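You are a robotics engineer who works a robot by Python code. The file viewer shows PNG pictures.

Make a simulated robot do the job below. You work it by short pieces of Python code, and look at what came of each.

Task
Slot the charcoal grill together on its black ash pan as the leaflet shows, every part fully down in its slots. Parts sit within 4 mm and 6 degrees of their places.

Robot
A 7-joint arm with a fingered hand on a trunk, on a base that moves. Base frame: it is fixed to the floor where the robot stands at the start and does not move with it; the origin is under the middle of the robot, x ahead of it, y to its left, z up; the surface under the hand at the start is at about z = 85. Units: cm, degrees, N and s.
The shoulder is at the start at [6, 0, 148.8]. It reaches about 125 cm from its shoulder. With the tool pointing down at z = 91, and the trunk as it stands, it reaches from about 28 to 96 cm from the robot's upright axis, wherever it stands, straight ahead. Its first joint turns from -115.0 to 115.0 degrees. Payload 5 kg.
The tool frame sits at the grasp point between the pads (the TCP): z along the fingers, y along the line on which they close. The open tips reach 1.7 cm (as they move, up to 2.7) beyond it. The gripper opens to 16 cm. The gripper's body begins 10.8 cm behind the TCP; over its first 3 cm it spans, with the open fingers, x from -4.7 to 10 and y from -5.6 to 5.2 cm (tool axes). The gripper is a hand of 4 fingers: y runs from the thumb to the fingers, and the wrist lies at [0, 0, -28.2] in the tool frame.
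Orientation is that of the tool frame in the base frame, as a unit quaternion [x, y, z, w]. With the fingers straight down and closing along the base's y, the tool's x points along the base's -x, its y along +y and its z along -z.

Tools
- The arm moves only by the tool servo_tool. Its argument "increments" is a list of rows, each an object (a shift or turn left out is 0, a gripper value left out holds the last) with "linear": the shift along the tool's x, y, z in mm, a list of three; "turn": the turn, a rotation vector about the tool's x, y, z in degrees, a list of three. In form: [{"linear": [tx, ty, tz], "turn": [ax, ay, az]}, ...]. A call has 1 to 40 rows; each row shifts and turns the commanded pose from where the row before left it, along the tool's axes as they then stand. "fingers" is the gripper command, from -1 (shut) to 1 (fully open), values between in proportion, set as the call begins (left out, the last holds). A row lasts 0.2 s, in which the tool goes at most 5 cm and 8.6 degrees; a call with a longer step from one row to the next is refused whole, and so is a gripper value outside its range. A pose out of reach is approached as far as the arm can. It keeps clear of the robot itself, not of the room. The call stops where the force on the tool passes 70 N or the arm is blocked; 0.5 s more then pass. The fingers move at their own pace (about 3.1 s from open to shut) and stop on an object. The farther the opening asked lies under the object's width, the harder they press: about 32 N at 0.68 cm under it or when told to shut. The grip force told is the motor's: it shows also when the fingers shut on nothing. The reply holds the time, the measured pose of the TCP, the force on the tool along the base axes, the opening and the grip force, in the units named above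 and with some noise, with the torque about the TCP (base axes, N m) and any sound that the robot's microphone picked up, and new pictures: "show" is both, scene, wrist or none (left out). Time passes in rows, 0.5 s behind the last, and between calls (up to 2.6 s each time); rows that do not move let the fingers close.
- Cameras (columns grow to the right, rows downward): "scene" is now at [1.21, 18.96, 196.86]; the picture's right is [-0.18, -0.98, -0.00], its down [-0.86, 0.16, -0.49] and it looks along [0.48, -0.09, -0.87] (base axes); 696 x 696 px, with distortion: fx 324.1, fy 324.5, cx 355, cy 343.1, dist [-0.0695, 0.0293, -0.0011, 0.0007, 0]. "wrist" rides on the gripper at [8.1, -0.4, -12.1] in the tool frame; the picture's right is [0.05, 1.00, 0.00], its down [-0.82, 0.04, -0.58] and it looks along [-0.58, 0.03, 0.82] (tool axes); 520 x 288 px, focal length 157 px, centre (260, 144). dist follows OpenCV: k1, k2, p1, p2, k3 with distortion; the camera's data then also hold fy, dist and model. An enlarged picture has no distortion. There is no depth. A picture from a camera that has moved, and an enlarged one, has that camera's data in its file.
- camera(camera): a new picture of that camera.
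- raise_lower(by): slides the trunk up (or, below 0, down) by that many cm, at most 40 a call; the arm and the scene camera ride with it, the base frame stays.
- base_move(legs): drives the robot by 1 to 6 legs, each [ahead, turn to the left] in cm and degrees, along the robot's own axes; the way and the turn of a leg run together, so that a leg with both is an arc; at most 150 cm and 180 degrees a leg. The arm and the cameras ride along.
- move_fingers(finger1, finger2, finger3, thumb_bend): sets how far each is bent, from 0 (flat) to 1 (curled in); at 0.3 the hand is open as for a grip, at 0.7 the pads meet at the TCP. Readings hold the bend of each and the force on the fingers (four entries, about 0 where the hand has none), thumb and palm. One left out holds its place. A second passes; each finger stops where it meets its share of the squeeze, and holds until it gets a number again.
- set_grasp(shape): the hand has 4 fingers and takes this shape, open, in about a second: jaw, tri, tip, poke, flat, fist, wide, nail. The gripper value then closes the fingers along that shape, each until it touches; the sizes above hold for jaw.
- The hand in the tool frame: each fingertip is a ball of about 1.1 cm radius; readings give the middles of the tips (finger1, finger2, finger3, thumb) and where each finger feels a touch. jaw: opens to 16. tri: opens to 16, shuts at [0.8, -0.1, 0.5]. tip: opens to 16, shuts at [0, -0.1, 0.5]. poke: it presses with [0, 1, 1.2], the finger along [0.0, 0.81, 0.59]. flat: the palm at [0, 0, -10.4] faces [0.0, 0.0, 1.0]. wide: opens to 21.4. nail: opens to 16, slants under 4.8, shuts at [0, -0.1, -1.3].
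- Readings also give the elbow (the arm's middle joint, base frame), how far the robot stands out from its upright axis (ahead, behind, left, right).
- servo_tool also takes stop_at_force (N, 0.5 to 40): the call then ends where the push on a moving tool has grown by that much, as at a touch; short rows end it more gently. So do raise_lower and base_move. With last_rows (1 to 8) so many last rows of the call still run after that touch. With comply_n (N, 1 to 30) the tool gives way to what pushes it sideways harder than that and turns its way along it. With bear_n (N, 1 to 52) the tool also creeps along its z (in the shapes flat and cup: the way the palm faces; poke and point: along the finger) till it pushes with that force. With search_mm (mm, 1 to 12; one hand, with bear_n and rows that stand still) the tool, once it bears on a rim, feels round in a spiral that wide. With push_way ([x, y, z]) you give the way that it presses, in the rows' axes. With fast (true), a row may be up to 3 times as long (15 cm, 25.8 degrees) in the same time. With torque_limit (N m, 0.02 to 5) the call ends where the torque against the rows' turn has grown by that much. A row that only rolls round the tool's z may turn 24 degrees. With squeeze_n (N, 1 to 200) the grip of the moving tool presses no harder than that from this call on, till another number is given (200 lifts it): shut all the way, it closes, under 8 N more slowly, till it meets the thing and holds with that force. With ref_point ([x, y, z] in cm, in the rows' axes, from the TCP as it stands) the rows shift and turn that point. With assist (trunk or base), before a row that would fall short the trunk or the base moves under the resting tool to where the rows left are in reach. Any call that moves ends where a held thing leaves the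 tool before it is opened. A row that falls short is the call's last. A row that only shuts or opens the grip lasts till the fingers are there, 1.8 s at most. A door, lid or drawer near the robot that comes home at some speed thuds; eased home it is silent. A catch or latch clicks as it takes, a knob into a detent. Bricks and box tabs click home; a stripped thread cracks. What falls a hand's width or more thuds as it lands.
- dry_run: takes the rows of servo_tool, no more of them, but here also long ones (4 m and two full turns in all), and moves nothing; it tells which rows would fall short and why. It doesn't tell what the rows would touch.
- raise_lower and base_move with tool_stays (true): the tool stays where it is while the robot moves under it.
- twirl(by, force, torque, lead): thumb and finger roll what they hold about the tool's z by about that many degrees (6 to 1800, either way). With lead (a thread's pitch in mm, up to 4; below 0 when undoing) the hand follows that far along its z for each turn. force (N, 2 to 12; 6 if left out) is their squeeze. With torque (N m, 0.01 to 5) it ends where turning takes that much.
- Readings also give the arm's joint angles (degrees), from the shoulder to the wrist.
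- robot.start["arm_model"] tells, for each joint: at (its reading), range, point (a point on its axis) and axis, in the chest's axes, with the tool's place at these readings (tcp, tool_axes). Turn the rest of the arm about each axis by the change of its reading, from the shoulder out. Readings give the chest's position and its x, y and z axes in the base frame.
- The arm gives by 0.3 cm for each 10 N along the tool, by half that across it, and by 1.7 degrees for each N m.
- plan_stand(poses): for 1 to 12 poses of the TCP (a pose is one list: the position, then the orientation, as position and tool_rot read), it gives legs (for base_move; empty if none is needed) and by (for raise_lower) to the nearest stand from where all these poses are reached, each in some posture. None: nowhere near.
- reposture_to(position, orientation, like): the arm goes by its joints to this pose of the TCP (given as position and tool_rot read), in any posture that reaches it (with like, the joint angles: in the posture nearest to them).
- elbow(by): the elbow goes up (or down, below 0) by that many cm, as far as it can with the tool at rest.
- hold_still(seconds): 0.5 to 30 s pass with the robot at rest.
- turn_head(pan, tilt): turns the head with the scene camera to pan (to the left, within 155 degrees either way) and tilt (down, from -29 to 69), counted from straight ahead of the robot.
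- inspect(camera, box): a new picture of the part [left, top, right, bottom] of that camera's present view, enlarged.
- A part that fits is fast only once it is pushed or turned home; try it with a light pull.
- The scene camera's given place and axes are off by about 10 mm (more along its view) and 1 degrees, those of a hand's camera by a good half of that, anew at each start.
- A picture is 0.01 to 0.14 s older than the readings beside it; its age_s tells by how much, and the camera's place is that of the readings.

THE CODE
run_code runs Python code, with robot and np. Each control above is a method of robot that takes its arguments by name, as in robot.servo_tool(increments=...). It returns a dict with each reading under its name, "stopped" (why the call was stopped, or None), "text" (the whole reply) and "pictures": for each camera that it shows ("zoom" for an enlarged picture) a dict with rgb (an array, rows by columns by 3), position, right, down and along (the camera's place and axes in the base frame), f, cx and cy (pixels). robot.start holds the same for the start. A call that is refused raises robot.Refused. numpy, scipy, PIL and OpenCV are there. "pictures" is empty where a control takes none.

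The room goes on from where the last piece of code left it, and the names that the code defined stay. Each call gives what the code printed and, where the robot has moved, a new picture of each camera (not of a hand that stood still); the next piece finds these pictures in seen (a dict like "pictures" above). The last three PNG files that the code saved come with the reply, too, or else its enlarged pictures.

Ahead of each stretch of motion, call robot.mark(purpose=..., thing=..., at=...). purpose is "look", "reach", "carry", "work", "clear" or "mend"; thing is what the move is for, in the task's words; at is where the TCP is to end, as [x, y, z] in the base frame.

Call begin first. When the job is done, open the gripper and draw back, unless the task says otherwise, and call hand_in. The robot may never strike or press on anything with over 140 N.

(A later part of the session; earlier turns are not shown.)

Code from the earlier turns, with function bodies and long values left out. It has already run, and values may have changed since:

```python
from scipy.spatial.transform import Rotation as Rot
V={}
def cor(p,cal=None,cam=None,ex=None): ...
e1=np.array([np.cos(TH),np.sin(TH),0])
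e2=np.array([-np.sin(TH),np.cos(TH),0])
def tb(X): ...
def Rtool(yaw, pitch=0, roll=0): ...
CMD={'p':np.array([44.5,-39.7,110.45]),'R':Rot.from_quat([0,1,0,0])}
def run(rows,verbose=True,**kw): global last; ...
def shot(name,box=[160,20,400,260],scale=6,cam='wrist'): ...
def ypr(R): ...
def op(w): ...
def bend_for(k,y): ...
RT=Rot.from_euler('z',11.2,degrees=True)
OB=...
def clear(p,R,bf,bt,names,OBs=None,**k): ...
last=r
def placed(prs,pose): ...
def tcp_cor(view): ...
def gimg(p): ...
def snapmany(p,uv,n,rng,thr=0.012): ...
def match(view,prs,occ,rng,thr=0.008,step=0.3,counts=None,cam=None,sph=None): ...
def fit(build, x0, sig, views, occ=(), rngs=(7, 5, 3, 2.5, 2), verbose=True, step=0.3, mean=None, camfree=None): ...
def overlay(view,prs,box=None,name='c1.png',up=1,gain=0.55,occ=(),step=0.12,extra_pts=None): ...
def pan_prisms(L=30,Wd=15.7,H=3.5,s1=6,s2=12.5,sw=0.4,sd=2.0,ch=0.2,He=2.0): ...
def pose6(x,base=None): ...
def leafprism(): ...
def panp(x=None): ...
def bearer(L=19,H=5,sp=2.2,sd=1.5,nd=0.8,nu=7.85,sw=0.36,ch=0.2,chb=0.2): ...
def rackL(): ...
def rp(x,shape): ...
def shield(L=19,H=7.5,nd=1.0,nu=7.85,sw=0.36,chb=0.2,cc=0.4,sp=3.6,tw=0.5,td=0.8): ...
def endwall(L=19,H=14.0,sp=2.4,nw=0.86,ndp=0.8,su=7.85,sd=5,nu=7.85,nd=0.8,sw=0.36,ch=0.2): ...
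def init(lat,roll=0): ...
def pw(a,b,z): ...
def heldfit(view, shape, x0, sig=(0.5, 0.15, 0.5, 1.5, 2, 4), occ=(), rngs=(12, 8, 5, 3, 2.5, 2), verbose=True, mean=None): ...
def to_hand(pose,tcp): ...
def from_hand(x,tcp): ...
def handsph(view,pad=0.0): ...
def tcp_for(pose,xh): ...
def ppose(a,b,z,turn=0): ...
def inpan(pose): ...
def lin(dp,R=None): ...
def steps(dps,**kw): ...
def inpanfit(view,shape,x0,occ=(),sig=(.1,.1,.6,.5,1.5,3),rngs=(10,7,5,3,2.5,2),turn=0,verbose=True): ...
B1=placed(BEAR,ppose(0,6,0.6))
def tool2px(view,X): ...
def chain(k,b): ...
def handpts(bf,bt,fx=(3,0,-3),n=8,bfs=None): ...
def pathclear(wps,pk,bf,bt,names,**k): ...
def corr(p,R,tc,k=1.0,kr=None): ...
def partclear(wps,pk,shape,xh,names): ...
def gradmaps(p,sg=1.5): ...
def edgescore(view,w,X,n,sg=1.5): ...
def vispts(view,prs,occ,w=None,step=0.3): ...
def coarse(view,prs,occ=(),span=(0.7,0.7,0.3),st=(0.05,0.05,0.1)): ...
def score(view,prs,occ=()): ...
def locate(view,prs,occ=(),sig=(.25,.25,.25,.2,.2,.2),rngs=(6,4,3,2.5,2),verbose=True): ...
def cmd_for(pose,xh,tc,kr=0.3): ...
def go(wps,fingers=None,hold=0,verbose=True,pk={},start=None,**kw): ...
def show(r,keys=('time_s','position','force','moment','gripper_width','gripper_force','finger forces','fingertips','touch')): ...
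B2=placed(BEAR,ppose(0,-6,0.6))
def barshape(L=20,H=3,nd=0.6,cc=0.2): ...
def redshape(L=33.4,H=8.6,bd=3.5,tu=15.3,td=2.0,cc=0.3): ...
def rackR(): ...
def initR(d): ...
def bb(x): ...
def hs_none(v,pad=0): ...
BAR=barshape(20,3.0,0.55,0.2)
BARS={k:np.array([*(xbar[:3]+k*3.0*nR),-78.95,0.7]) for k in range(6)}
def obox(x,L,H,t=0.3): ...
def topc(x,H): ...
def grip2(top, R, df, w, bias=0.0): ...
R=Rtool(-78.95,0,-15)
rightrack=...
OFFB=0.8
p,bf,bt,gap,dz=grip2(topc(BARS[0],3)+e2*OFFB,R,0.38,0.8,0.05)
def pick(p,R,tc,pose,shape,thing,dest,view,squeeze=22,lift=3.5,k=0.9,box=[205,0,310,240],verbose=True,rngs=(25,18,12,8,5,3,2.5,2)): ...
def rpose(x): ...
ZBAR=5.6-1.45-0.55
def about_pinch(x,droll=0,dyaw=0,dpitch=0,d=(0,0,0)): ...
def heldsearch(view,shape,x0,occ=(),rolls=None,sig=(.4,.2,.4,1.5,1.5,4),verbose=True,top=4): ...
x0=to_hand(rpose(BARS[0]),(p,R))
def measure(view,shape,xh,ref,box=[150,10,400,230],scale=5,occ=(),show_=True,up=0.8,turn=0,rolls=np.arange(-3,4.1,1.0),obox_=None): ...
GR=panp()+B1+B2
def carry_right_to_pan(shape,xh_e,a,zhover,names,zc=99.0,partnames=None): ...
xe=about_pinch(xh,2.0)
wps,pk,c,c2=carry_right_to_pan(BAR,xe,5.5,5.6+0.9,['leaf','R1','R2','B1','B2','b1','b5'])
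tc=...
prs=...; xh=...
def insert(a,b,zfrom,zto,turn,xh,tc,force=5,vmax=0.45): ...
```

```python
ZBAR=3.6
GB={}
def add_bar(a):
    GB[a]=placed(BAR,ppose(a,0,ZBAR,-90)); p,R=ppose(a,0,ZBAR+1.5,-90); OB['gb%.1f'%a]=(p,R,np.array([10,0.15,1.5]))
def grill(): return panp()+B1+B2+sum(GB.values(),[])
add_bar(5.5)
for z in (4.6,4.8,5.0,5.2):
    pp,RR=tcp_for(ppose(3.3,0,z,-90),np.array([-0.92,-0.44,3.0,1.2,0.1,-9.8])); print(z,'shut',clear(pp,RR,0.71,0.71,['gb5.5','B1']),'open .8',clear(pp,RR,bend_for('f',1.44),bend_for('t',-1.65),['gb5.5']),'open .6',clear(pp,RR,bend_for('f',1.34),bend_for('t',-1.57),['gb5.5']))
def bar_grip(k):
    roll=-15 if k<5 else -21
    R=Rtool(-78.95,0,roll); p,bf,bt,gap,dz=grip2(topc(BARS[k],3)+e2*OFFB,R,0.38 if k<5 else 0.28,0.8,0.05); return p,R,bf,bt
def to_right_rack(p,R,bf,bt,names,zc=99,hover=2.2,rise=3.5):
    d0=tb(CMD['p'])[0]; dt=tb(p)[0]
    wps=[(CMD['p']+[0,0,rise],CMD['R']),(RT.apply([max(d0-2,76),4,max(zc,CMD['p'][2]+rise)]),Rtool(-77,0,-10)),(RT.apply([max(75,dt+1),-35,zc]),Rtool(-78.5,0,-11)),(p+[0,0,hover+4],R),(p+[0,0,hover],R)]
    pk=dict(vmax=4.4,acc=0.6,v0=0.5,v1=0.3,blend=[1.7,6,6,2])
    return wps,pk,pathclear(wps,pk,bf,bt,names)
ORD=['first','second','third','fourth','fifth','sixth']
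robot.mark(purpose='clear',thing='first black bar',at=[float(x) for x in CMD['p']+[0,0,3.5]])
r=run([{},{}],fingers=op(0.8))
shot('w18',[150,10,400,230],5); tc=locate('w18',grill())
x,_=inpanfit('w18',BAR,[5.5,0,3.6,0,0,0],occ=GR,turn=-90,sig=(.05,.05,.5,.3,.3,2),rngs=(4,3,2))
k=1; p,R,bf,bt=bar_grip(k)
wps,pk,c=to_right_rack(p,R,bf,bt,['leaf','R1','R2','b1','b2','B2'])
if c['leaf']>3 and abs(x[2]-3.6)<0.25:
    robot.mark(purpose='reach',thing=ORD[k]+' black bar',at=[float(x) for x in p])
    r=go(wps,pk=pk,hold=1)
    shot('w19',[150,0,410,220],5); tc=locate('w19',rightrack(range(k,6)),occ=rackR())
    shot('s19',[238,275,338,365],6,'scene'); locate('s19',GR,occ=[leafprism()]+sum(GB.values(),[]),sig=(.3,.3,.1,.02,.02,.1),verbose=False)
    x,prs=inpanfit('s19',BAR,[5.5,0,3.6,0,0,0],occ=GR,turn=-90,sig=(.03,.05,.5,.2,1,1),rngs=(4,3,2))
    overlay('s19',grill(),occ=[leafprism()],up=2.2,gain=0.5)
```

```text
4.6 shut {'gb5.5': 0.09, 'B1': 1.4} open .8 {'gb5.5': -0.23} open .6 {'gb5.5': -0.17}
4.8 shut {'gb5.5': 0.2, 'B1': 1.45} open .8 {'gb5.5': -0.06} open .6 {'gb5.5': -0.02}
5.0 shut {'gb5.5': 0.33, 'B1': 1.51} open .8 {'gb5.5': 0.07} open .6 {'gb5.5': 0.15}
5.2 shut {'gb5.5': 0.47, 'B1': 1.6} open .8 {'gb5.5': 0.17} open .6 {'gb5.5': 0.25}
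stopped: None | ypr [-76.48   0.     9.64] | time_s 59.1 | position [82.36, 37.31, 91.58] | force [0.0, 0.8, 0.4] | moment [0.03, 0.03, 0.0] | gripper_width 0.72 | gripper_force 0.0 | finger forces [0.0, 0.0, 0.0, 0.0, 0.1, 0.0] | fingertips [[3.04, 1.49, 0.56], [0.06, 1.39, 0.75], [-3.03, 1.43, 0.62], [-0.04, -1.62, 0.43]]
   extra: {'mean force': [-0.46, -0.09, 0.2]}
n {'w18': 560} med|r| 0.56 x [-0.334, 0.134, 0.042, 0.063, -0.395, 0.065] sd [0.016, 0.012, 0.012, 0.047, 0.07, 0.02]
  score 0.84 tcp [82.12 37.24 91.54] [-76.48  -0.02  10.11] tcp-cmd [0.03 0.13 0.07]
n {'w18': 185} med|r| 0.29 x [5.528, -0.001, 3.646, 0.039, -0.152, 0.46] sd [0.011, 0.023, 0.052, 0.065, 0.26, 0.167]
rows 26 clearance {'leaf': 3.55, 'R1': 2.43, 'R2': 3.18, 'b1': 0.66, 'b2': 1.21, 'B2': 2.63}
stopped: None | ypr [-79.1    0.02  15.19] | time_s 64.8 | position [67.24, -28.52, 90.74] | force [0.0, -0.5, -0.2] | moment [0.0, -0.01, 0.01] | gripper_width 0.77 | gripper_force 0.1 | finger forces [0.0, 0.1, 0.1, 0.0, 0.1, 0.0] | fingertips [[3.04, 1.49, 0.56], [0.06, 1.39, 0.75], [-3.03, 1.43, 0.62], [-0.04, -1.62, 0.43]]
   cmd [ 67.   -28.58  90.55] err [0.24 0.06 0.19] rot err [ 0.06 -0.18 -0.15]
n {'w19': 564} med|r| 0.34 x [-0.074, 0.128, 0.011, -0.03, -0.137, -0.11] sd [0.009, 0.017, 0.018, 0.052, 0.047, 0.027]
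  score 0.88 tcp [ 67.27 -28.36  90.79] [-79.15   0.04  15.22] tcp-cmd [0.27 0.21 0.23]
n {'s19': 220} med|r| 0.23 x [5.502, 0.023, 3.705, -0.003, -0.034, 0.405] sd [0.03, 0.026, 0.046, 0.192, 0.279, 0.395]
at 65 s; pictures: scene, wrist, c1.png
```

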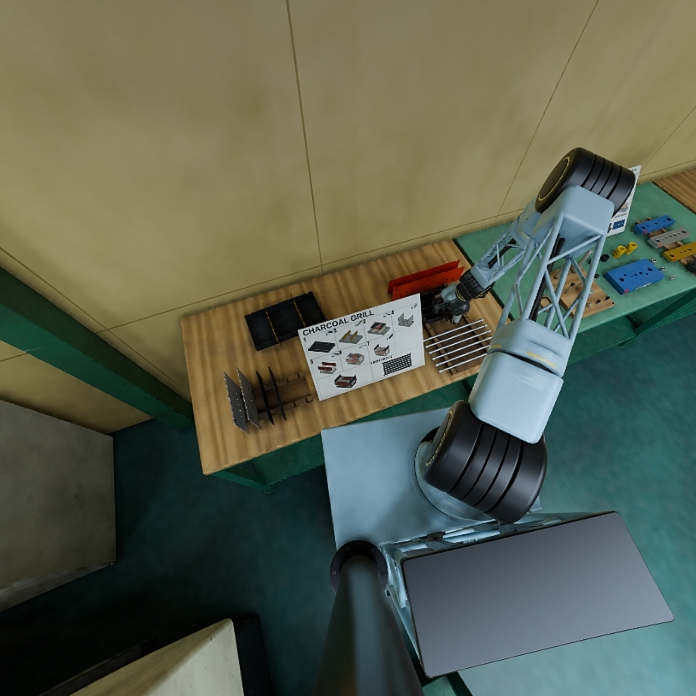

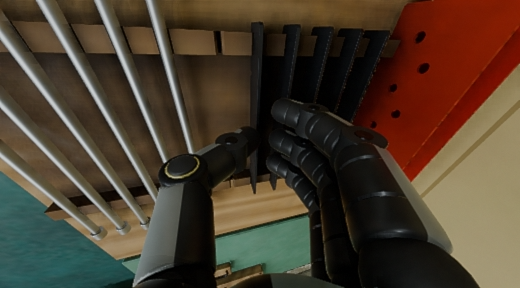

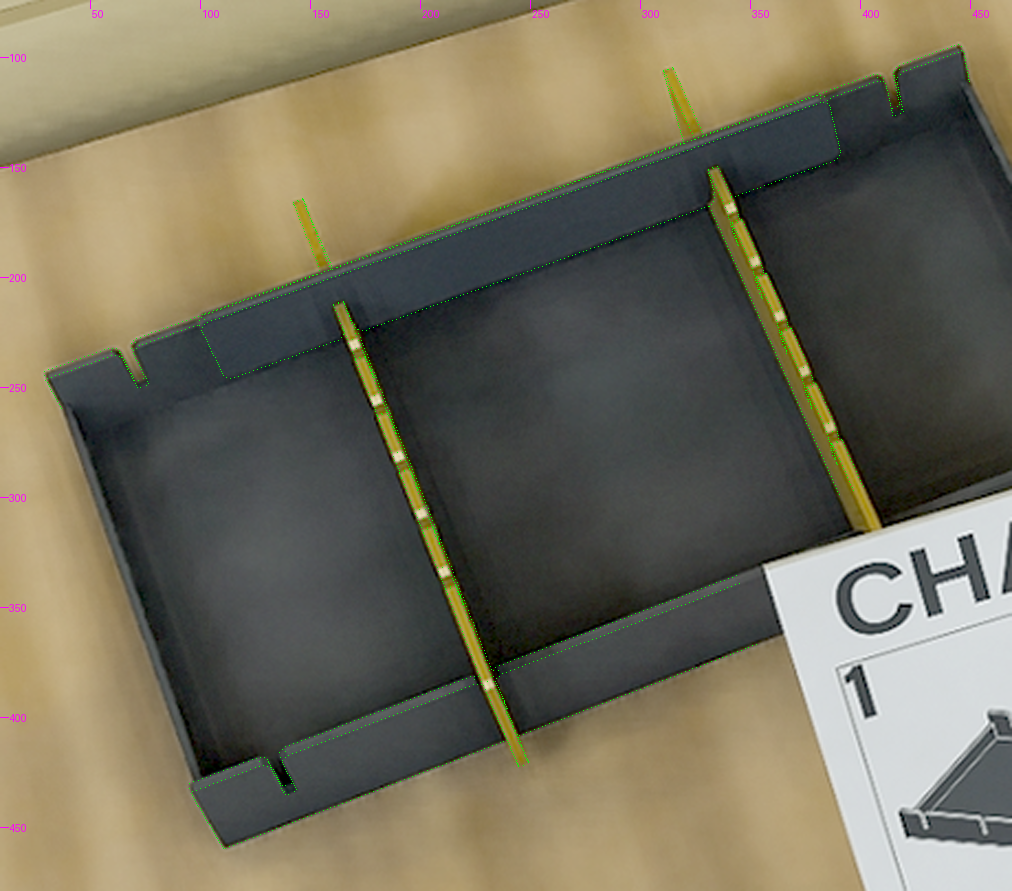

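```python
NV=[20]
def nv(c='w'): NV[0]+=1; return c+str(NV[0])
def grasp(p,R,tc,pose,shape,ref,occ,squeeze=22,k=0.9,box=[170,0,380,230],force=6):
    pc,Rc=corr(p,R,tc,k,0.5)
    r=go([(pc+[0,0,1.3],Rc),(pc,Rc)],stop_at_force=force,pk=dict(vmax=0.5,v0=0.5,v1=0.3,blend=0.3))
    if r['stopped']: return None
    r=run([{}],fingers=-1,squeeze_n=squeeze)
    v=nv(); shot(v,box,5); tc2=locate(v,ref,occ=list(occ)+placed(shape,pose)); xh=to_hand(pose,tc2); print('in hand from rack pose',xh)
    xh,prs=heldfit(v,shape,xh,occ=list(occ)+ref,rngs=(6,4,3,2),sig=(.08,.1,.06,.5,.2,2.5)); print('score %.2f'%score(v,prs,list(occ)+ref))
    return xh
def carry_right_to_pan(shape,xh_e,a,zhover,names,zc=99.0,partnames=None,lift=3.0):
    tgt,Rg=tcp_for(ppose(a,0,zhover,-90),xh_e); d0=tb(CMD['p'])[0]; dt=tb(tgt)[0]; P=CMD['p']
    wps=[(P+[0,0,lift+1.2],CMD['R']),(np.array([*(P+e1*max(0,(73-d0)*0.45))[:2],zc]),CMD['R']),(RT.apply([max(75,d0),-35,zc]),Rtool(-78,0,-10)),(RT.apply([dt-0.5,tb(tgt)[1]-7,max(zc-1.5,tgt[2]+3)]),Rg),(tgt+[0,0,1.6],Rg),(tgt,Rg)]
    pk=dict(vmax=4.2,acc=0.4,v0=0.4,v1=0.3,blend=[1.2,3,6,5,0.8])
    c=pathclear(wps,pk,0.7,0.7,names); c2=partclear(wps,pk,shape,xh_e,partnames or names)
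    return wps,pk,c,c2
def measure(view,shape,xh,ref,box=[150,10,400,230],scale=5,occ=(),show_=True,up=0.8,turn=0,rolls=np.arange(-3,4.1,1.0),obox_=None,sig=(.08,.15,.08,1.5,.25,4)):
    shot(view,box,scale); x00=xh.copy()
    xh,prs=heldsearch(view,shape,xh,occ=list(occ),rolls=rolls,verbose=False,top=3)
    tc=locate(view,ref,occ=prs+list(occ))
    mean=xh.copy(); mean[[0,2,4]]=x00[[0,2,4]]
    xh,prs=heldfit(view,shape,xh,occ=list(ref)+list(occ),rngs=(2.5,2.5,2),sig=sig,mean=mean)
    p,R=from_hand(xh,tc); q=inpan((p,R)); q[3]=(q[3]-turn+180)%360-180; print('held score %.2f'%score(view,prs,ref),'part in pan',q)
    if show_: overlay(view,ref+prs,up=up,occ=occ,box=obox_)
    return xh,tc
def bar_fetch(k,tc):
    a=5.5-2.2*k; p,R,bf,bt=bar_grip(k)
    xh=grasp(p,R,tc,rpose(BARS[k]),BAR,rightrack(range(k+1,6)),rackR())
    if xh is None or xh[2]>3.05 or last['gripper_force']<15: print('CHECK'); return None,None
    xe=about_pinch(xh,-9.7-xh[5],1.0-xh[3]); xe[2]+=0.05
    wps,pk,c,c2=carry_right_to_pan(BAR,xe,a,5.6+1.3,['leaf','R1','R2','B1','B2','gb%.1f'%(a+2.2)],zc=99.3)
    if c['leaf']<3 or min(c2.values())<0.6: print('CHECK path'); return xh,None
    robot.mark(purpose='carry',thing=ORD[k]+' black bar',at=[float(x) for x in tcp_for(ppose(a,0,4.8,-90),xe)[0]])
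    r=go(wps,pk=pk,hold=1)
    return measure(nv(),BAR,xe,grill(),turn=-90,obox_=[250,20,900,1050])
xh,tc=bar_fetch(1,tc)
```

```text
stopped: None | ypr [-79.11   0.01  15.35] | time_s 66.3 | position [67.12, -28.61, 88.24] | force [-0.9, 0.4, 1.5] | moment [0.01, -0.03, -0.01] | gripper_width 0.78 | gripper_force 0.2 | finger forces [0.5, 0.6, 0.1, 0.1, 0.0, 0.0] | fingertips [[3.04, 1.49, 0.56], [-0.01, 1.37, 0.58], [-3.03, 1.43, 0.62], [-0.04, -1.62, 0.43]] | touch [[2.96, 3.16, 0.48], [0.02, 3.07, 0.48], None, None]
   cmd [ 66.75 -28.77  88.14] err [0.37 0.16 0.1 ] rot err [ 0.11 -0.45 -0.26]
stopped: None | ypr [-79.03   0.01  15.18] | time_s 67.9 | position [67.12, -28.65, 88.26] | force [-0.1, -0.5, 0.7] | moment [-0.03, 0.0, 0.02] | gripper_width 0.03 | gripper_force 22.0 | finger forces [5.8, 6.3, 5.9, 0.1, 18.5, 0.0] | fingertips [[3.01, 0.9, 0.54], [-0.01, 0.87, 0.62], [-3.0, 0.95, 0.53], [0.03, -1.14, 0.31]] | touch [[3.07, 0.09, 0.43], [0.0, 0.13, 0.51], [-2.94, 0.06, 0.41], [-0.02, -0.2, 0.54]]
   extra: {'mean force': [-0.19, -0.1, 0.12]}
n {'w21': 219} med|r| 0.57 x [0.13, 0.289, -0.125, -0.096, -0.02, -0.127] sd [0.017, 0.031, 0.031, 0.099, 0.093, 0.064]
  score 0.85 tcp [ 67.08 -28.6   88.24] [-79.12   0.04  15.07] tcp-cmd [0.32 0.17 0.1 ]
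in hand from rack pose [ -0.76  -0.57   2.67   0.21   0.02 -14.52]
n {'w21': 183} med|r| 0.20 x [-0.786, -0.44, 2.668, 0.222, 0.041, -11.078] sd [0.006, 0.006, 0.032, 0.027, 0.158, 0.147]
score 0.91
rows 31 clearance {'leaf': 4.83, 'R1': 2.59, 'R2': 3.26, 'B1': 2.7, 'B2': 3.78, 'gb5.5': 1.39}
part clearance {'leaf': 11.63, 'R1': 2.16, 'R2': 2.01, 'B1': 1.32, 'B2': 1.32, 'gb5.5': 1.92}
stopped: None | ypr [-76.22   0.07   9.57] | time_s 74.6 | position [80.39, 36.84, 94.78] | force [0.1, 0.2, -0.2] | moment [0.02, 0.01, 0.02] | gripper_width 0.02 | gripper_force 22.3 | finger forces [5.9, 6.5, 5.8, 0.0, 18.3, 0.1] | fingertips [[3.01, 0.9, 0.54], [-0.01, 0.87, 0.62], [-3.0, 0.95, 0.53], [-0.02, -1.1, 0.23]] | touch [[2.99, 0.12, 0.37], [-0.05, 0.11, 0.44], [-2.95, 0.11, 0.41], [0.0, -0.25, 0.49]]
   cmd [80.   36.59 94.57] err [0.39 0.25 0.21] rot err [-0.11  0.11 -0.  ]
n {'w22': 464} med|r| 0.23 x [-0.287, 0.196, -0.104, 0.027, -0.09, 0.077] sd [0.021, 0.014, 0.01, 0.044, 0.061, 0.022]
  score 0.83 tcp [80.05 36.8  94.83] [-76.25  -0.06   9.65] tcp-cmd [0.05 0.21 0.25]
n {'w22': 182} med|r| 0.31 x [-0.798, -0.385, 2.711, 0.084, -0.074, -10.003] sd [0.022, 0.006, 0.044, 0.028, 0.21, 0.141]
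held score 0.84 part in pan [ 3.39  0.17  7.17 -0.95 -0.15 -0.35]
at 75 s; pictures: scene, wrist, c1.png
```

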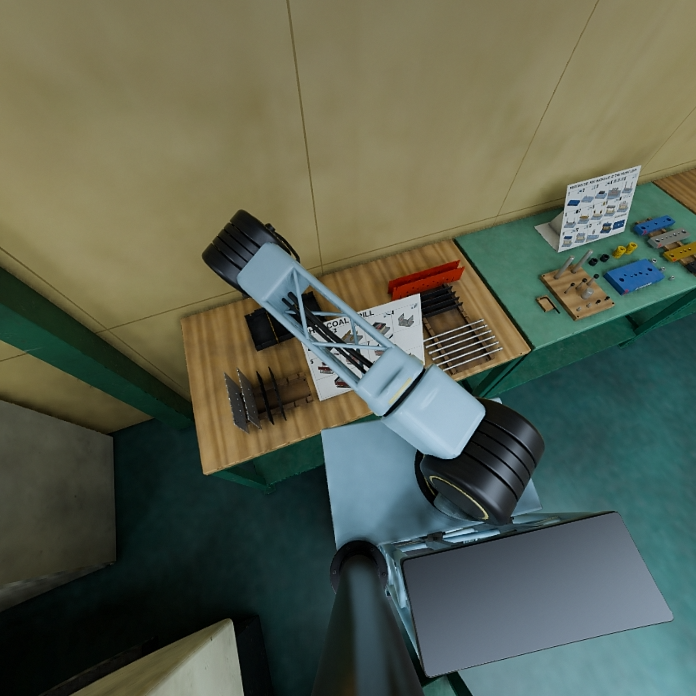

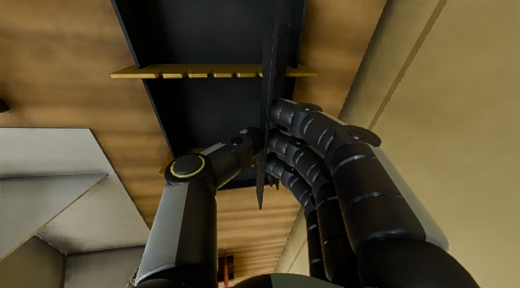

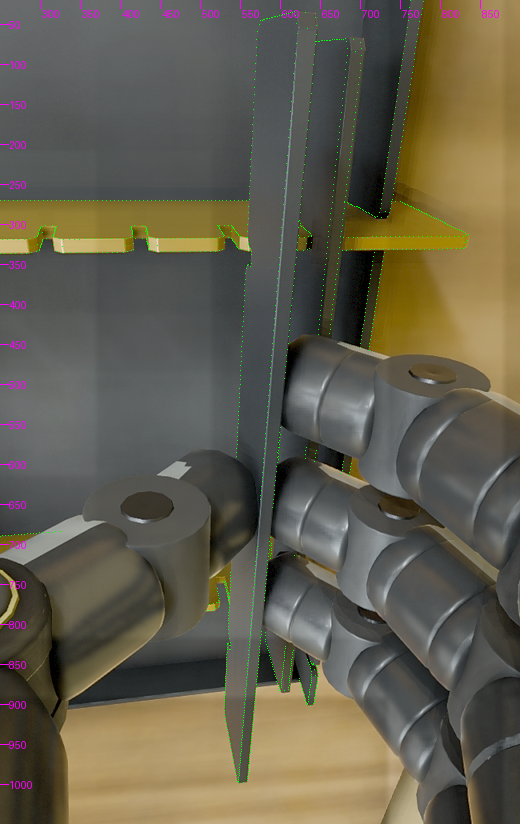

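```python
def release_z(a,xh,lim=-0.08):
    for z in np.arange(3.6,6,0.05):
        pp,RR=tcp_for(ppose(a,0,z,-90),xh)
        if clear(pp,RR,bend_for('f',1.34),bend_for('t',-1.57),['gb%.1f'%(a+2.2)])['gb%.1f'%(a+2.2)]>=lim: return z
a=3.3; zr=release_z(a,xh); print('release z',zr)
r=insert(a-0.02,0,5.9,zr,-90,xh,tc,force=4,vmax=0.4)
xh2,tc2=measure(nv(),BAR,xh,grill(),turn=-90,rolls=np.arange(-1,2.1,1.0),obox_=[250,20,900,1050])
```

```text
release z 4.949999999999996
stopped: None | ypr [-75.22   0.22  10.26] | time_s 76.4 | position [80.19, 36.53, 92.55] | force [-0.4, 0.1, -0.9] | moment [0.02, 0.04, -0.01] | gripper_width 0.02 | gripper_force 21.7 | finger forces [5.8, 7.1, 5.8, 0.0, 18.7, 0.0] | fingertips [[3.01, 0.9, 0.54], [-0.01, 0.87, 0.62], [-3.0, 0.95, 0.53], [-0.02, -1.1, 0.23]] | touch [[3.0, 0.13, 0.36], [-0.04, 0.1, 0.5], [-3.01, 0.12, 0.42], [0.02, -0.22, 0.51]]
   cmd [79.92 36.38 92.35] err [0.27 0.15 0.2 ] rot err [ 0.06 -0.29  0.05]
part z by reading 4.94 aim 4.949999999999996
n {'w23': 464} med|r| 0.52 x [-0.282, 0.241, -0.097, -0.389, -0.139, 0.082] sd [0.017, 0.012, 0.01, 0.045, 0.057, 0.021]
  score 0.81 tcp [79.89 36.53 92.56] [-75.21  -0.17  10.07] tcp-cmd [-0.03  0.15  0.21]
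n {'w23': 177} med|r| 0.28 x [-0.798, -0.394, 2.714, 0.019, -0.134, -10.047] sd [0.016, 0.007, 0.04, 0.029, 0.209, 0.166]
held score 0.78 part in pan [ 3.18 -0.05  4.9   0.01 -0.31  0.02]
at 76 s; pictures: scene, wrist, c1.png
```

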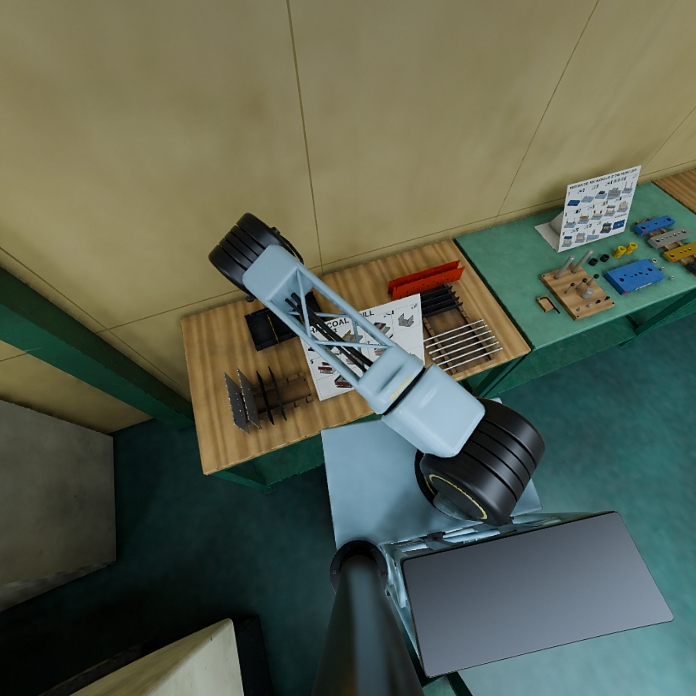

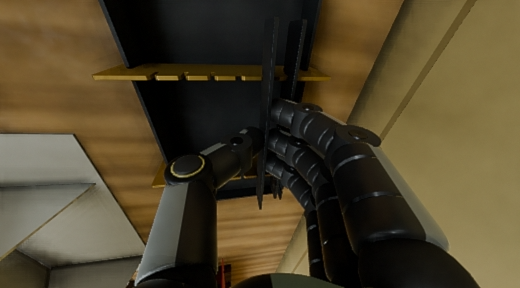

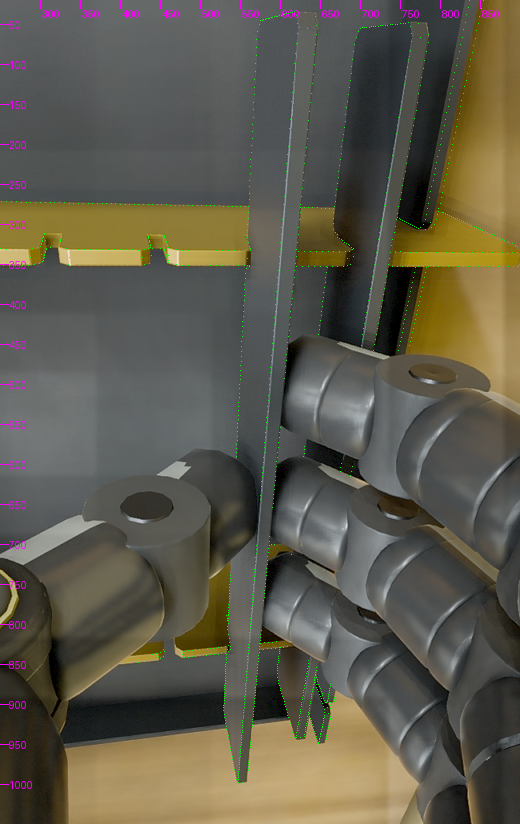

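```python
def bar_release(k):
    a=5.5-2.2*k
    robot.mark(purpose='clear',thing=ORD[k]+' black bar',at=[float(x) for x in CMD['p']+[0,0,3.5]])
    r=run([{},{}],fingers=op(0.7))
    v=nv(); shot(v,[150,10,400,230],5); tc=locate(v,grill(),occ=placed(BAR,ppose(a,0,ZBAR,-90)))
    best=[]
    for z in (3.6,4.15,4.8):
        x,prs=inpanfit(v,BAR,[a,0,z,0,0,0],occ=grill(),turn=-90,sig=(.05,.08,.3,.3,.4,2),rngs=(4,3,2),verbose=False); best.append((round(score(v,prs,grill()),2),x))
    for b in best: print(b)
    x=max(best,key=lambda b:b[0])[1]
    add_bar(round(a,1)); overlay(v,grill(),box=[250,20,900,1050],up=0.8)
    return x
x=bar_release(1)
```

```text
stopped: None | ypr [-75.22   0.22  10.26] | time_s 78.3 | position [80.06, 36.47, 92.66] | force [-1.3, 0.4, 0.5] | moment [0.01, -0.06, 0.03] | gripper_width 0.65 | gripper_force 0.0 | finger forces [0.1, 1.2, 0.2, 0.0, 0.0, 0.0] | fingertips [[3.05, 1.39, 0.56], [0.0, 1.29, 0.57], [-2.97, 1.3, 0.58], [0.09, -1.53, 0.43]] | touch [None, [-0.07, 2.11, 1.3], None, None]
   extra: {'mean force': [-0.3, -0.01, -0.25]}
n {'w24': 458} med|r| 0.33 x [-0.123, 0.07, -0.05, -0.099, -0.167, -0.028] sd [0.016, 0.011, 0.009, 0.04, 0.052, 0.02]
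  score 0.78 tcp [79.84 36.43 92.65] [-75.23   0.1   10.27] tcp-cmd [-0.08  0.05  0.29]
(0.79, array([ 3.33, -0.03,  3.67,  0.07, -0.22,  0.15]))
(0.74, array([ 3.32, -0.02,  3.72,  0.04,  0.01, -0.34]))
(0.4, array([ 3.29, -0.03,  4.69,  0.15, -0.06, -1.1 ]))
at 78 s; pictures: scene, wrist, c1.png
```

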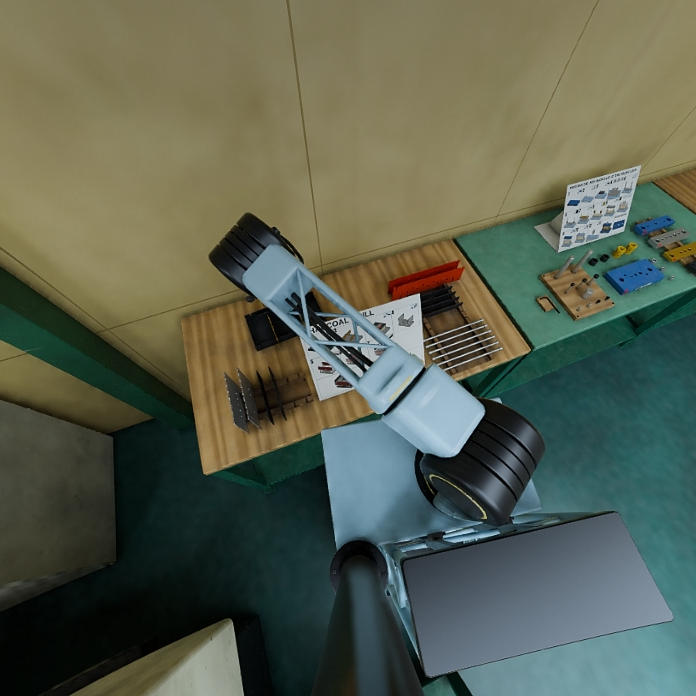

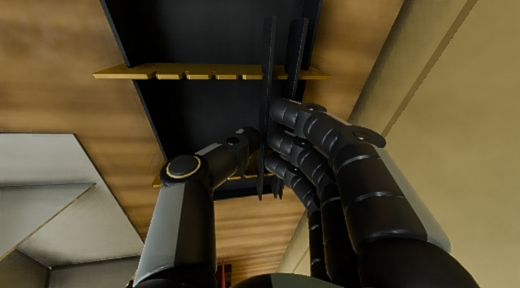

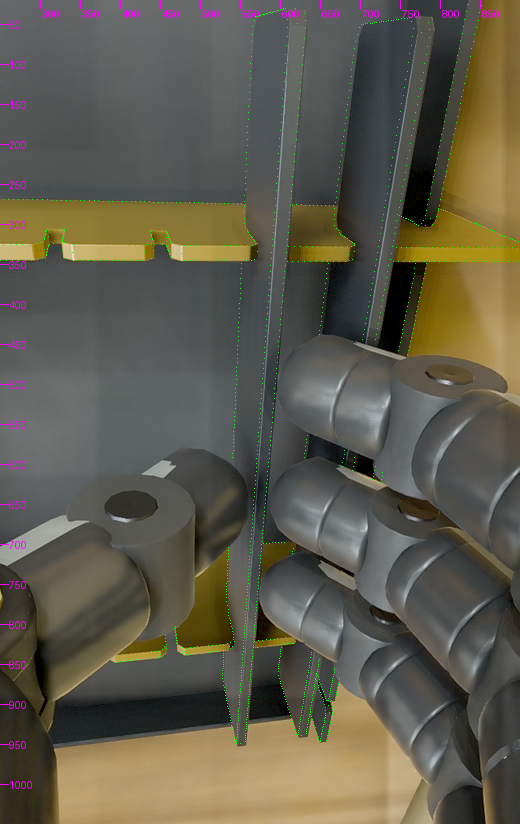

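```python
def bar_grip(k):
    roll=-15 if k<5 else -21
    R=Rtool(-78.95,0,roll); p,bf,bt,gap,dz=grip2(topc(BARS[k],3)+e2*OFFB,R,0.3 if k<5 else 0.22,0.7 if k<5 else 0.8,0.04); return p,R,bf,bt
def bar_goto(k,**kw):
    p,R,bf,bt=bar_grip(k)
    wps,pk,c=to_right_rack(p,R,bf,bt,['leaf','R1','R2','b%d'%k,'B2'])
    assert c['leaf']>3 and c['R1']>0.5
    robot.mark(purpose='reach',thing=ORD[k]+' black bar',at=[float(x) for x in p])
    r=go(wps,pk=pk,hold=1,**kw)
    v=nv(); shot(v,[150,0,410,220],5); tc=locate(v,rightrack(range(k,6)),occ=rackR())
    BARS[k]=fit(lambda x:rp(x,BAR),BARS[k],[.05,.05,.02,.2,1],[v],occ=rackR()+rightrack(range(k+1,6)),rngs=(4,3,2)); OB['b%d'%k]=obox(BARS[k],20,3)
    return tc
def bar_lower(k,xh,tc):
    a=5.5-2.2*k; zr=release_z(a,xh); print('release z',zr)
    r=insert(a+0.02,0,5.9,zr,-90,xh,tc,force=4,vmax=0.4)
    xh2,tc2=measure(nv(),BAR,xh,grill(),turn=-90,rolls=np.arange(-1,2.1,1.0),show_=False)
    q=inpan(from_hand(xh2,tc2)); ok=abs(q[0]-a)<0.14 and abs(q[1])<0.13 and abs(q[3]+90)<0.6 and q[2]<zr+0.2 and abs(q[5])<2.5
    print('ok',ok); return ok,xh2,tc2
tc=bar_goto(2)
xh,tc=bar_fetch(2,tc)
```

```text
rows 26 clearance {'leaf': 4.44, 'R1': 2.51, 'R2': 3.3, 'b2': 0.69, 'B2': 2.83}
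stopped: None | ypr [-79.12  -0.12  15.02] | time_s 83.9 | position [70.25, -27.99, 91.04] | force [1.3, -0.6, -0.4] | moment [-0.03, 0.05, -0.03] | gripper_width 0.65 | gripper_force 0.0 | finger forces [0.1, 0.1, 0.0, 0.0, 0.0, 0.1] | fingertips [[2.99, 1.4, 0.58], [-0.07, 1.36, 0.68], [-2.98, 1.42, 0.58], [-0.03, -1.69, 0.45]]
   cmd [ 69.94 -28.    90.64] err [0.31 0.01 0.4 ] rot err [-0.12 -0.04 -0.17]
n {'w25': 489} med|r| 0.44 x [-0.044, 0.269, -0.115, -0.032, -0.13, -0.002] sd [0.012, 0.023, 0.023, 0.066, 0.063, 0.036]
  score 0.85 tcp [ 70.1  -27.91  90.9 ] [-79.04  -0.29  15.04] tcp-cmd [0.15 0.08 0.26]
n {'w25': 173} med|r| 0.23 x [70.281, -28.753, 85.501, -78.862, 0.296] sd [0.007, 0.006, 0.018, 0.031, 0.144]
stopped: None | ypr [-79.12  -0.12  15.02] | time_s 85.3 | position [69.91, -27.92, 88.34] | force [-0.8, -0.6, 0.1] | moment [-0.01, -0.01, -0.01] | gripper_width 0.65 | gripper_force 0.0 | finger forces [0.0, 0.0, 0.0, 0.1, 0.1, 0.1] | fingertips [[2.99, 1.4, 0.58], [-0.07, 1.36, 0.68], [-2.98, 1.42, 0.58], [-0.03, -1.69, 0.45]]
   cmd [ 69.8  -28.08  88.19] err [0.11 0.16 0.15] rot err [-0.26 -0.09 -0.22]
stopped: None | ypr [-79.21  -0.11  15.01] | time_s 87.0 | position [69.77, -27.87, 88.35] | force [0.1, 0.8, -0.1] | moment [0.01, 0.01, 0.01] | gripper_width 0.0 | gripper_force 22.4 | finger forces [6.6, 7.0, 6.2, 0.1, 20.2, 0.0] | fingertips [[3.01, 1.03, 0.57], [0.02, 1.04, 0.51], [-3.0, 0.91, 0.6], [0.02, -1.05, 0.5]] | touch [[2.95, 0.23, 0.44], [0.03, 0.18, 0.42], [-3.0, 0.23, 0.34], [-0.04, -0.09, 0.43]]
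   extra: {'mean force': [0.31, -0.18, 0.35]}
n {'w26': 237} med|r| 0.29 x [-0.137, 0.211, -0.086, -0.085, -0.2, -0.06] sd [0.012, 0.028, 0.026, 0.086, 0.063, 0.055]
  score 0.90 tcp [ 69.81 -27.84  88.43] [-79.13  -0.16  15.03] tcp-cmd [0.01 0.25 0.23]
in hand from rack pose [ -0.98  -0.48   2.9    0.22   0.22 -14.74]
n {'w26': 177} med|r| 0.21 x [-0.99, -0.378, 2.837, 0.193, 0.116, -10.865] sd [0.006, 0.007, 0.039, 0.028, 0.165, 0.17]
score 0.89
rows 30 clearance {'leaf': 5.39, 'R1': 2.71, 'R2': 3.52, 'B1': 2.71, 'B2': 4.04, 'gb3.3': 1.56}
part clearance {'leaf': 13.98, 'R1': 1.96, 'R2': 2.27, 'B1': 1.32, 'B2': 1.32, 'gb3.3': 1.92}
stopped: None | ypr [-76.53   0.17   9.66] | time_s 93.5 | position [78.09, 36.44, 94.89] | force [0.2, -0.5, -1.0] | moment [-0.03, -0.01, -0.03] | gripper_width 0.0 | gripper_force 22.2 | finger forces [6.6, 6.8, 6.3, 0.0, 19.8, 0.0] | fingertips [[3.0, 0.91, 0.62], [0.02, 1.04, 0.51], [-3.0, 0.91, 0.6], [0.02, -1.05, 0.5]] | touch [[3.07, 0.21, 0.39], [0.05, 0.18, 0.49], [-2.97, 0.22, 0.36], [-0.03, -0.08, 0.52]]
   cmd [77.74 36.21 94.73] err [0.35 0.23 0.16] rot err [ 0.08  0.06 -0.3 ]
n {'w27': 532} med|r| 0.35 x [-0.267, 0.141, -0.074, -0.034, -0.32, -0.016] sd [0.022, 0.016, 0.008, 0.05, 0.063, 0.023]
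  score 0.80 tcp [77.84 36.36 94.94] [-76.55   0.03   9.8 ] tcp-cmd [0.1  0.15 0.22]
n {'w27': 183} med|r| 0.31 x [-0.997, -0.343, 2.868, 0.482, 0.033, -9.961] sd [0.014, 0.006, 0.041, 0.029, 0.213, 0.147]
held score 0.84 part in pan [ 1.2   0.11  7.14 -0.85 -0.02 -0.16]
at 93 s; pictures: scene, wrist, c1.png
```

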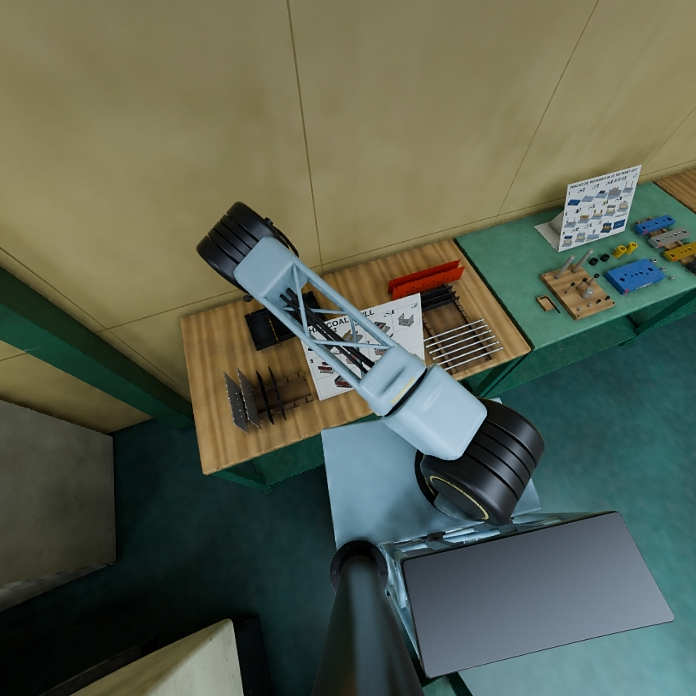

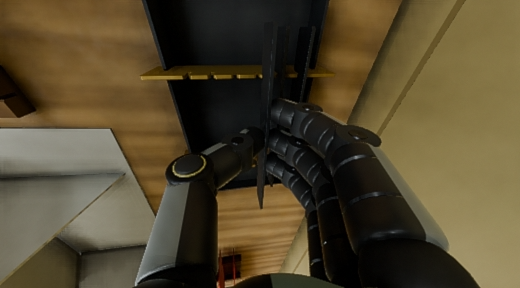

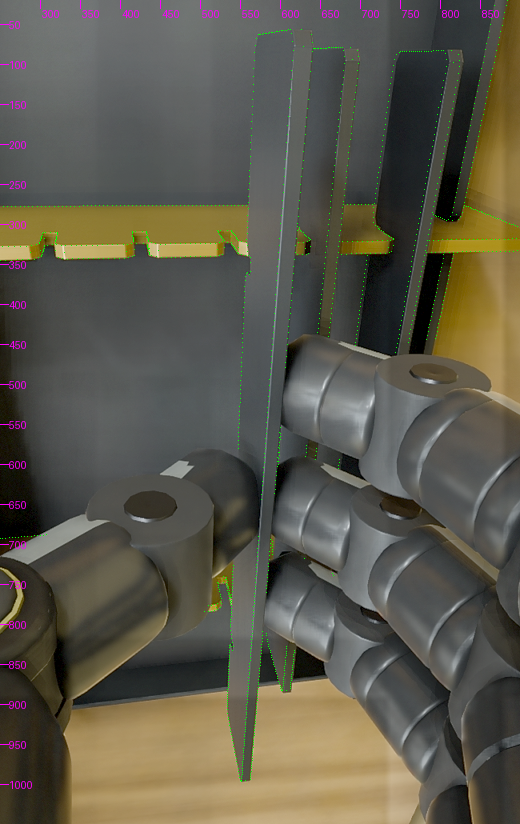

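```python
ok,xh2,tc2=bar_lower(2,xh,tc)
if ok: x=bar_release(2)
```

```text
release z 4.7499999999999964
stopped: None | ypr [-75.96   0.12   9.66] | time_s 95.3 | position [77.99, 36.3, 92.61] | force [0.3, -0.8, -1.5] | moment [-0.01, 0.01, 0.06] | gripper_width 0.0 | gripper_force 22.0 | finger forces [6.4, 6.8, 6.9, 0.2, 19.7, 0.0] | fingertips [[3.0, 0.91, 0.62], [0.02, 1.04, 0.51], [-3.0, 0.91, 0.6], [0.02, -1.05, 0.5]] | touch [[2.98, 0.05, 0.43], [0.02, 0.21, 0.44], [-2.98, 0.24, 0.4], [0.01, -0.08, 0.47]]
   cmd [77.67 36.08 92.34] err [0.32 0.22 0.27] rot err [-0.09  0.15 -0.37]
part z by reading 4.86 aim 4.7499999999999964
n {'w28': 505} med|r| 0.37 x [-0.285, 0.005, -0.029, 0.027, -0.368, 0.068] sd [0.015, 0.012, 0.007, 0.043, 0.048, 0.022]
  score 0.79 tcp [77.73 36.23 92.58] [-76.     0.06   9.94] tcp-cmd [0.05 0.15 0.24]
n {'w28': 179} med|r| 0.27 x [-1.0, -0.333, 2.864, 0.624, 0.01, -9.734] sd [0.009, 0.007, 0.04, 0.03, 0.209, 0.171]
held score 0.82 part in pan [ 1.08  0.01  4.78 -0.15 -0.04  0.2 ]
ok True
stopped: None | ypr [-75.97   0.01   9.89] | time_s 97.3 | position [77.93, 36.29, 92.54] | force [-1.0, 0.2, 2.3] | moment [0.03, -0.05, 0.03] | gripper_width 0.65 | gripper_force 0.1 | finger forces [0.3, 2.3, 0.1, 0.0, 0.0, 0.0] | fingertips [[3.02, 1.21, 0.53], [0.02, 1.3, 0.56], [-3.02, 1.33, 0.61], [-0.02, -1.48, 0.43]] | touch [None, [0.01, 2.26, 1.27], None, None]
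   extra: {'mean force': [-0.72, -0.06, 0.08]}
n {'w29': 477} med|r| 0.29 x [-0.267, 0.152, 0.041, -0.019, -0.244, 0.049] sd [0.017, 0.011, 0.007, 0.04, 0.054, 0.022]
  score 0.72 tcp [77.63 36.22 92.57] [-76.02   0.09   9.85] tcp-cmd [-0.04  0.14  0.23]
(0.78, array([ 1.12, -0.01,  3.67, -0.03, -0.13,  0.14]))
(0.77, array([ 1.12, -0.  ,  3.7 , -0.09,  0.04, -0.27]))
(0.4, array([ 1.08, -0.01,  4.78,  0.05,  0.02, -0.82]))
at 97 s; pictures: scene, wrist, c1.png
```

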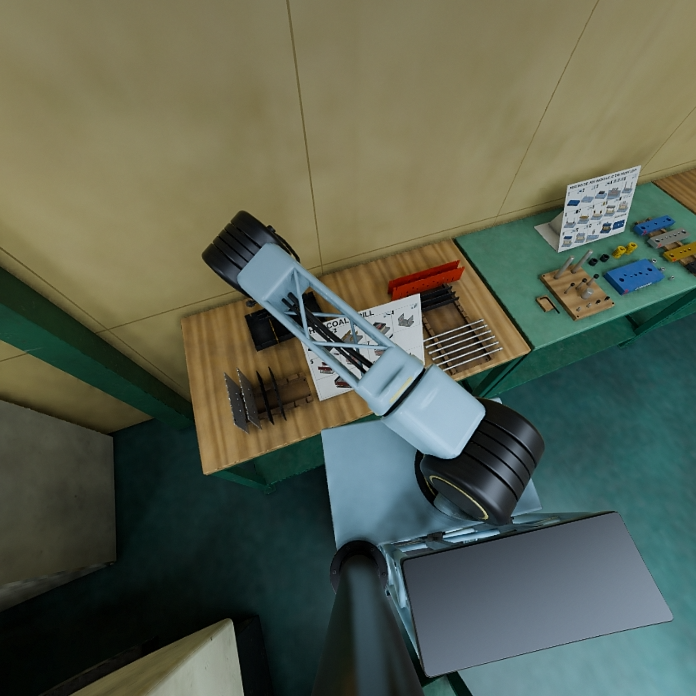

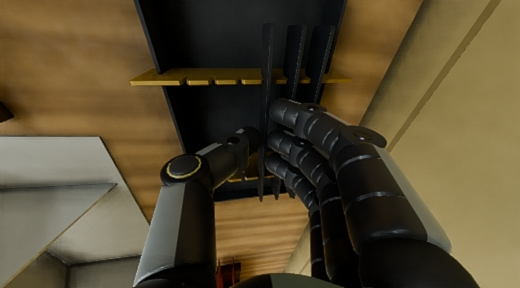

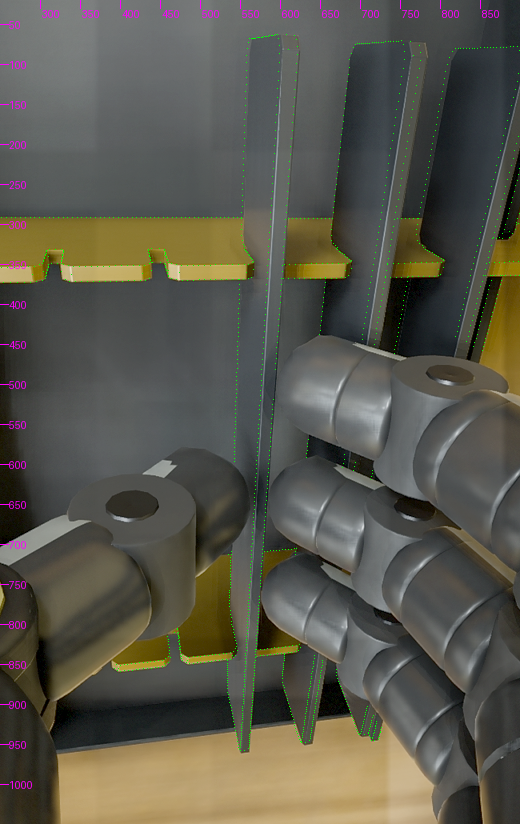

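```python
ZBAR=3.66
for a in list(GB): add_bar(a)
def show(r,keys=('time_s','position','force','gripper_width','finger forces','touch')):
    s=r.get('stopped'); print('stopped:',s[:60] if s else None,'| ypr',ypr(Rot.from_quat(r['tool_rot'])),'|',' | '.join(f'{k} {r[k]}' for k in keys if k in r))
    ex=[k for k in r if k not in robot.start and k not in('text','touch','mean force',"joints allow a turn about the tool's z of") and not k.startswith('stopped')]
    if ex: print('   extra:',{k:r[k] for k in ex})
def bar_cycle(k,**kw):
    global tc,xh
    tc=bar_goto(k,**kw); xh,tc=bar_fetch(k,tc)
    if tc is None: return
    q=inpan(from_hand(xh,tc))
    if abs(q[0]-(5.5-2.2*k))>0.4 or abs(q[1])>0.45 or xh[2]>3.15: print('CHECK'); return
    ok,xh2,tc2=bar_lower(k,xh,tc)
    if ok: return bar_release(k)
x=bar_cycle(3)
```

```text
rows 25 clearance {'leaf': 5.66, 'R1': 2.54, 'R2': 3.58, 'b3': 0.69, 'B2': 3.07}
stopped: None | ypr [-79.06  -0.17  14.6 ] | time_s 102.8 | position [72.99, -27.29, 90.9] | force [-0.3, 0.3, 0.6] | gripper_width 0.69 | finger forces [0.1, 0.1, 0.1, 0.0, 0.0, 0.1]
   cmd [ 72.88 -27.43  90.63] err [0.11 0.14 0.27] rot err [-0.25  0.36 -0.11]
n {'w30': 405} med|r| 0.37 x [-0.023, 0.208, -0.117, -0.051, -0.151, -0.103] sd [0.016, 0.026, 0.021, 0.082, 0.077, 0.037]
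  score 0.85 tcp [ 72.91 -27.21  90.89] [-79.23  -0.17  14.75] tcp-cmd [0.03 0.21 0.26]
n {'w30': 174} med|r| 0.22 x [73.239, -28.169, 85.5, -78.95, 0.344] sd [0.008, 0.006, 0.018, 0.031, 0.149]
stopped: None | ypr [-79.05  -0.15  15.16] | time_s 104.2 | position [73.01, -27.49, 88.38] | force [-1.3, -0.3, 0.4] | gripper_width 0.69 | finger forces [0.2, 0.1, 0.2, 0.1, 0.0, 0.1]
   cmd [ 72.86 -27.62  88.19] err [0.15 0.13 0.19] rot err [-0.22 -0.08 -0.24]
stopped: None | ypr [-79.05  -0.15  15.16] | time_s 105.9 | position [72.93, -27.52, 88.42] | force [0.1, -0.7, -0.5] | gripper_width 0.11 | finger forces [5.9, 5.9, 6.0, 0.0, 18.7, 0.1] | touch [[2.97, 0.01, 0.36], [-0.06, 0.08, 0.44], [-2.98, 0.08, 0.45], [-0.08, -0.36, 0.53]]
n {'w31': 197} med|r| 0.29 x [0.002, 0.187, -0.014, -0.146, -0.052, -0.085] sd [0.016, 0.032, 0.032, 0.09, 0.075, 0.067]
  score 0.84 tcp [ 72.92 -27.43  88.55] [-79.18  -0.26  15.02] tcp-cmd [0.06 0.18 0.36]
in hand from rack pose [ -0.77  -0.62   3.     0.16   0.31 -14.68]
n {'w31': 174} med|r| 0.30 x [-0.774, -0.532, 2.971, 0.188, 0.25, -11.478] sd [0.007, 0.007, 0.048, 0.029, 0.168, 0.175]
score 0.88
rows 30 clearance {'leaf': 6.38, 'R1': 2.84, 'R2': 3.94, 'B1': 2.95, 'B2': 3.97, 'gb1.1': 1.59}
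part clearance {'leaf': 15.77, 'R1': 1.71, 'R2': 2.88, 'B1': 1.32, 'B2': 1.32, 'gb1.1': 1.92}
stopped: None | ypr [-76.55  -0.08   9.71] | time_s 113.1 | position [76.1, 35.62, 94.89] | force [0.0, -0.6, -1.2] | gripper_width 0.03 | finger forces [6.3, 6.1, 6.3, 0.1, 18.8, 0.0] | touch [[3.07, 0.03, 0.54], [0.01, 0.14, 0.41], [-2.98, 0.08, 0.38], [0.07, -0.16, 0.44]]
   cmd [75.76 35.47 94.89] err [0.34 0.15 0.  ] rot err [-0.03 -0.02 -0.3 ]
n {'w32': 625} med|r| 0.38 x [-0.288, 0.052, 0.012, 0.049, -0.257, 0.054] sd [0.019, 0.016, 0.009, 0.051, 0.056, 0.02]
  score 0.85 tcp [75.78 35.6  94.92] [-76.46  -0.04   9.91] tcp-cmd [0.02 0.13 0.04]
n {'w32': 177} med|r| 0.28 x [-0.787, -0.5, 2.975, 0.246, 0.092, -11.128] sd [0.012, 0.006, 0.043, 0.028, 0.208, 0.15]
held score 0.83 part in pan [-1.11  0.11  6.98 -0.98  0.01 -1.22]
release z 4.7499999999999964
stopped: None | ypr [-75.46   0.07  10.98] | time_s 115.0 | position [76.1, 35.32, 92.77] | force [0.5, -0.3, -0.8] | gripper_width 0.03 | finger forces [6.5, 6.3, 6.3, 0.0, 18.6, 0.1] | touch [[2.93, 0.2, 0.52], [-0.04, 0.08, 0.51], [-2.94, 0.11, 0.36], [-0.04, -0.17, 0.54]]
   cmd [75.74 35.35 92.65] err [ 0.36 -0.03  0.12] rot err [ 0.16 -0.01  0.03]
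part z by reading 4.86 aim 4.7499999999999964
n {'w33': 627} med|r| 0.36 x [-0.17, 0.082, -0.059, 0.029, -0.133, 0.026] sd [0.017, 0.013, 0.006, 0.044, 0.057, 0.019]
  score 0.85 tcp [75.76 35.28 92.73] [-75.51  -0.08  10.93] tcp-cmd [ 0.02 -0.08  0.08]
n {'w33': 180} med|r| 0.25 x [-0.784, -0.453, 2.962, 0.215, 0.057, -9.911] sd [0.01, 0.006, 0.043, 0.029, 0.214, 0.149]
held score 0.82 part in pan [-1.1  -0.19  4.82 -0.06 -0.06  1.02]
ok False
at 115 s; pictures: scene, wrist, c1.png
```

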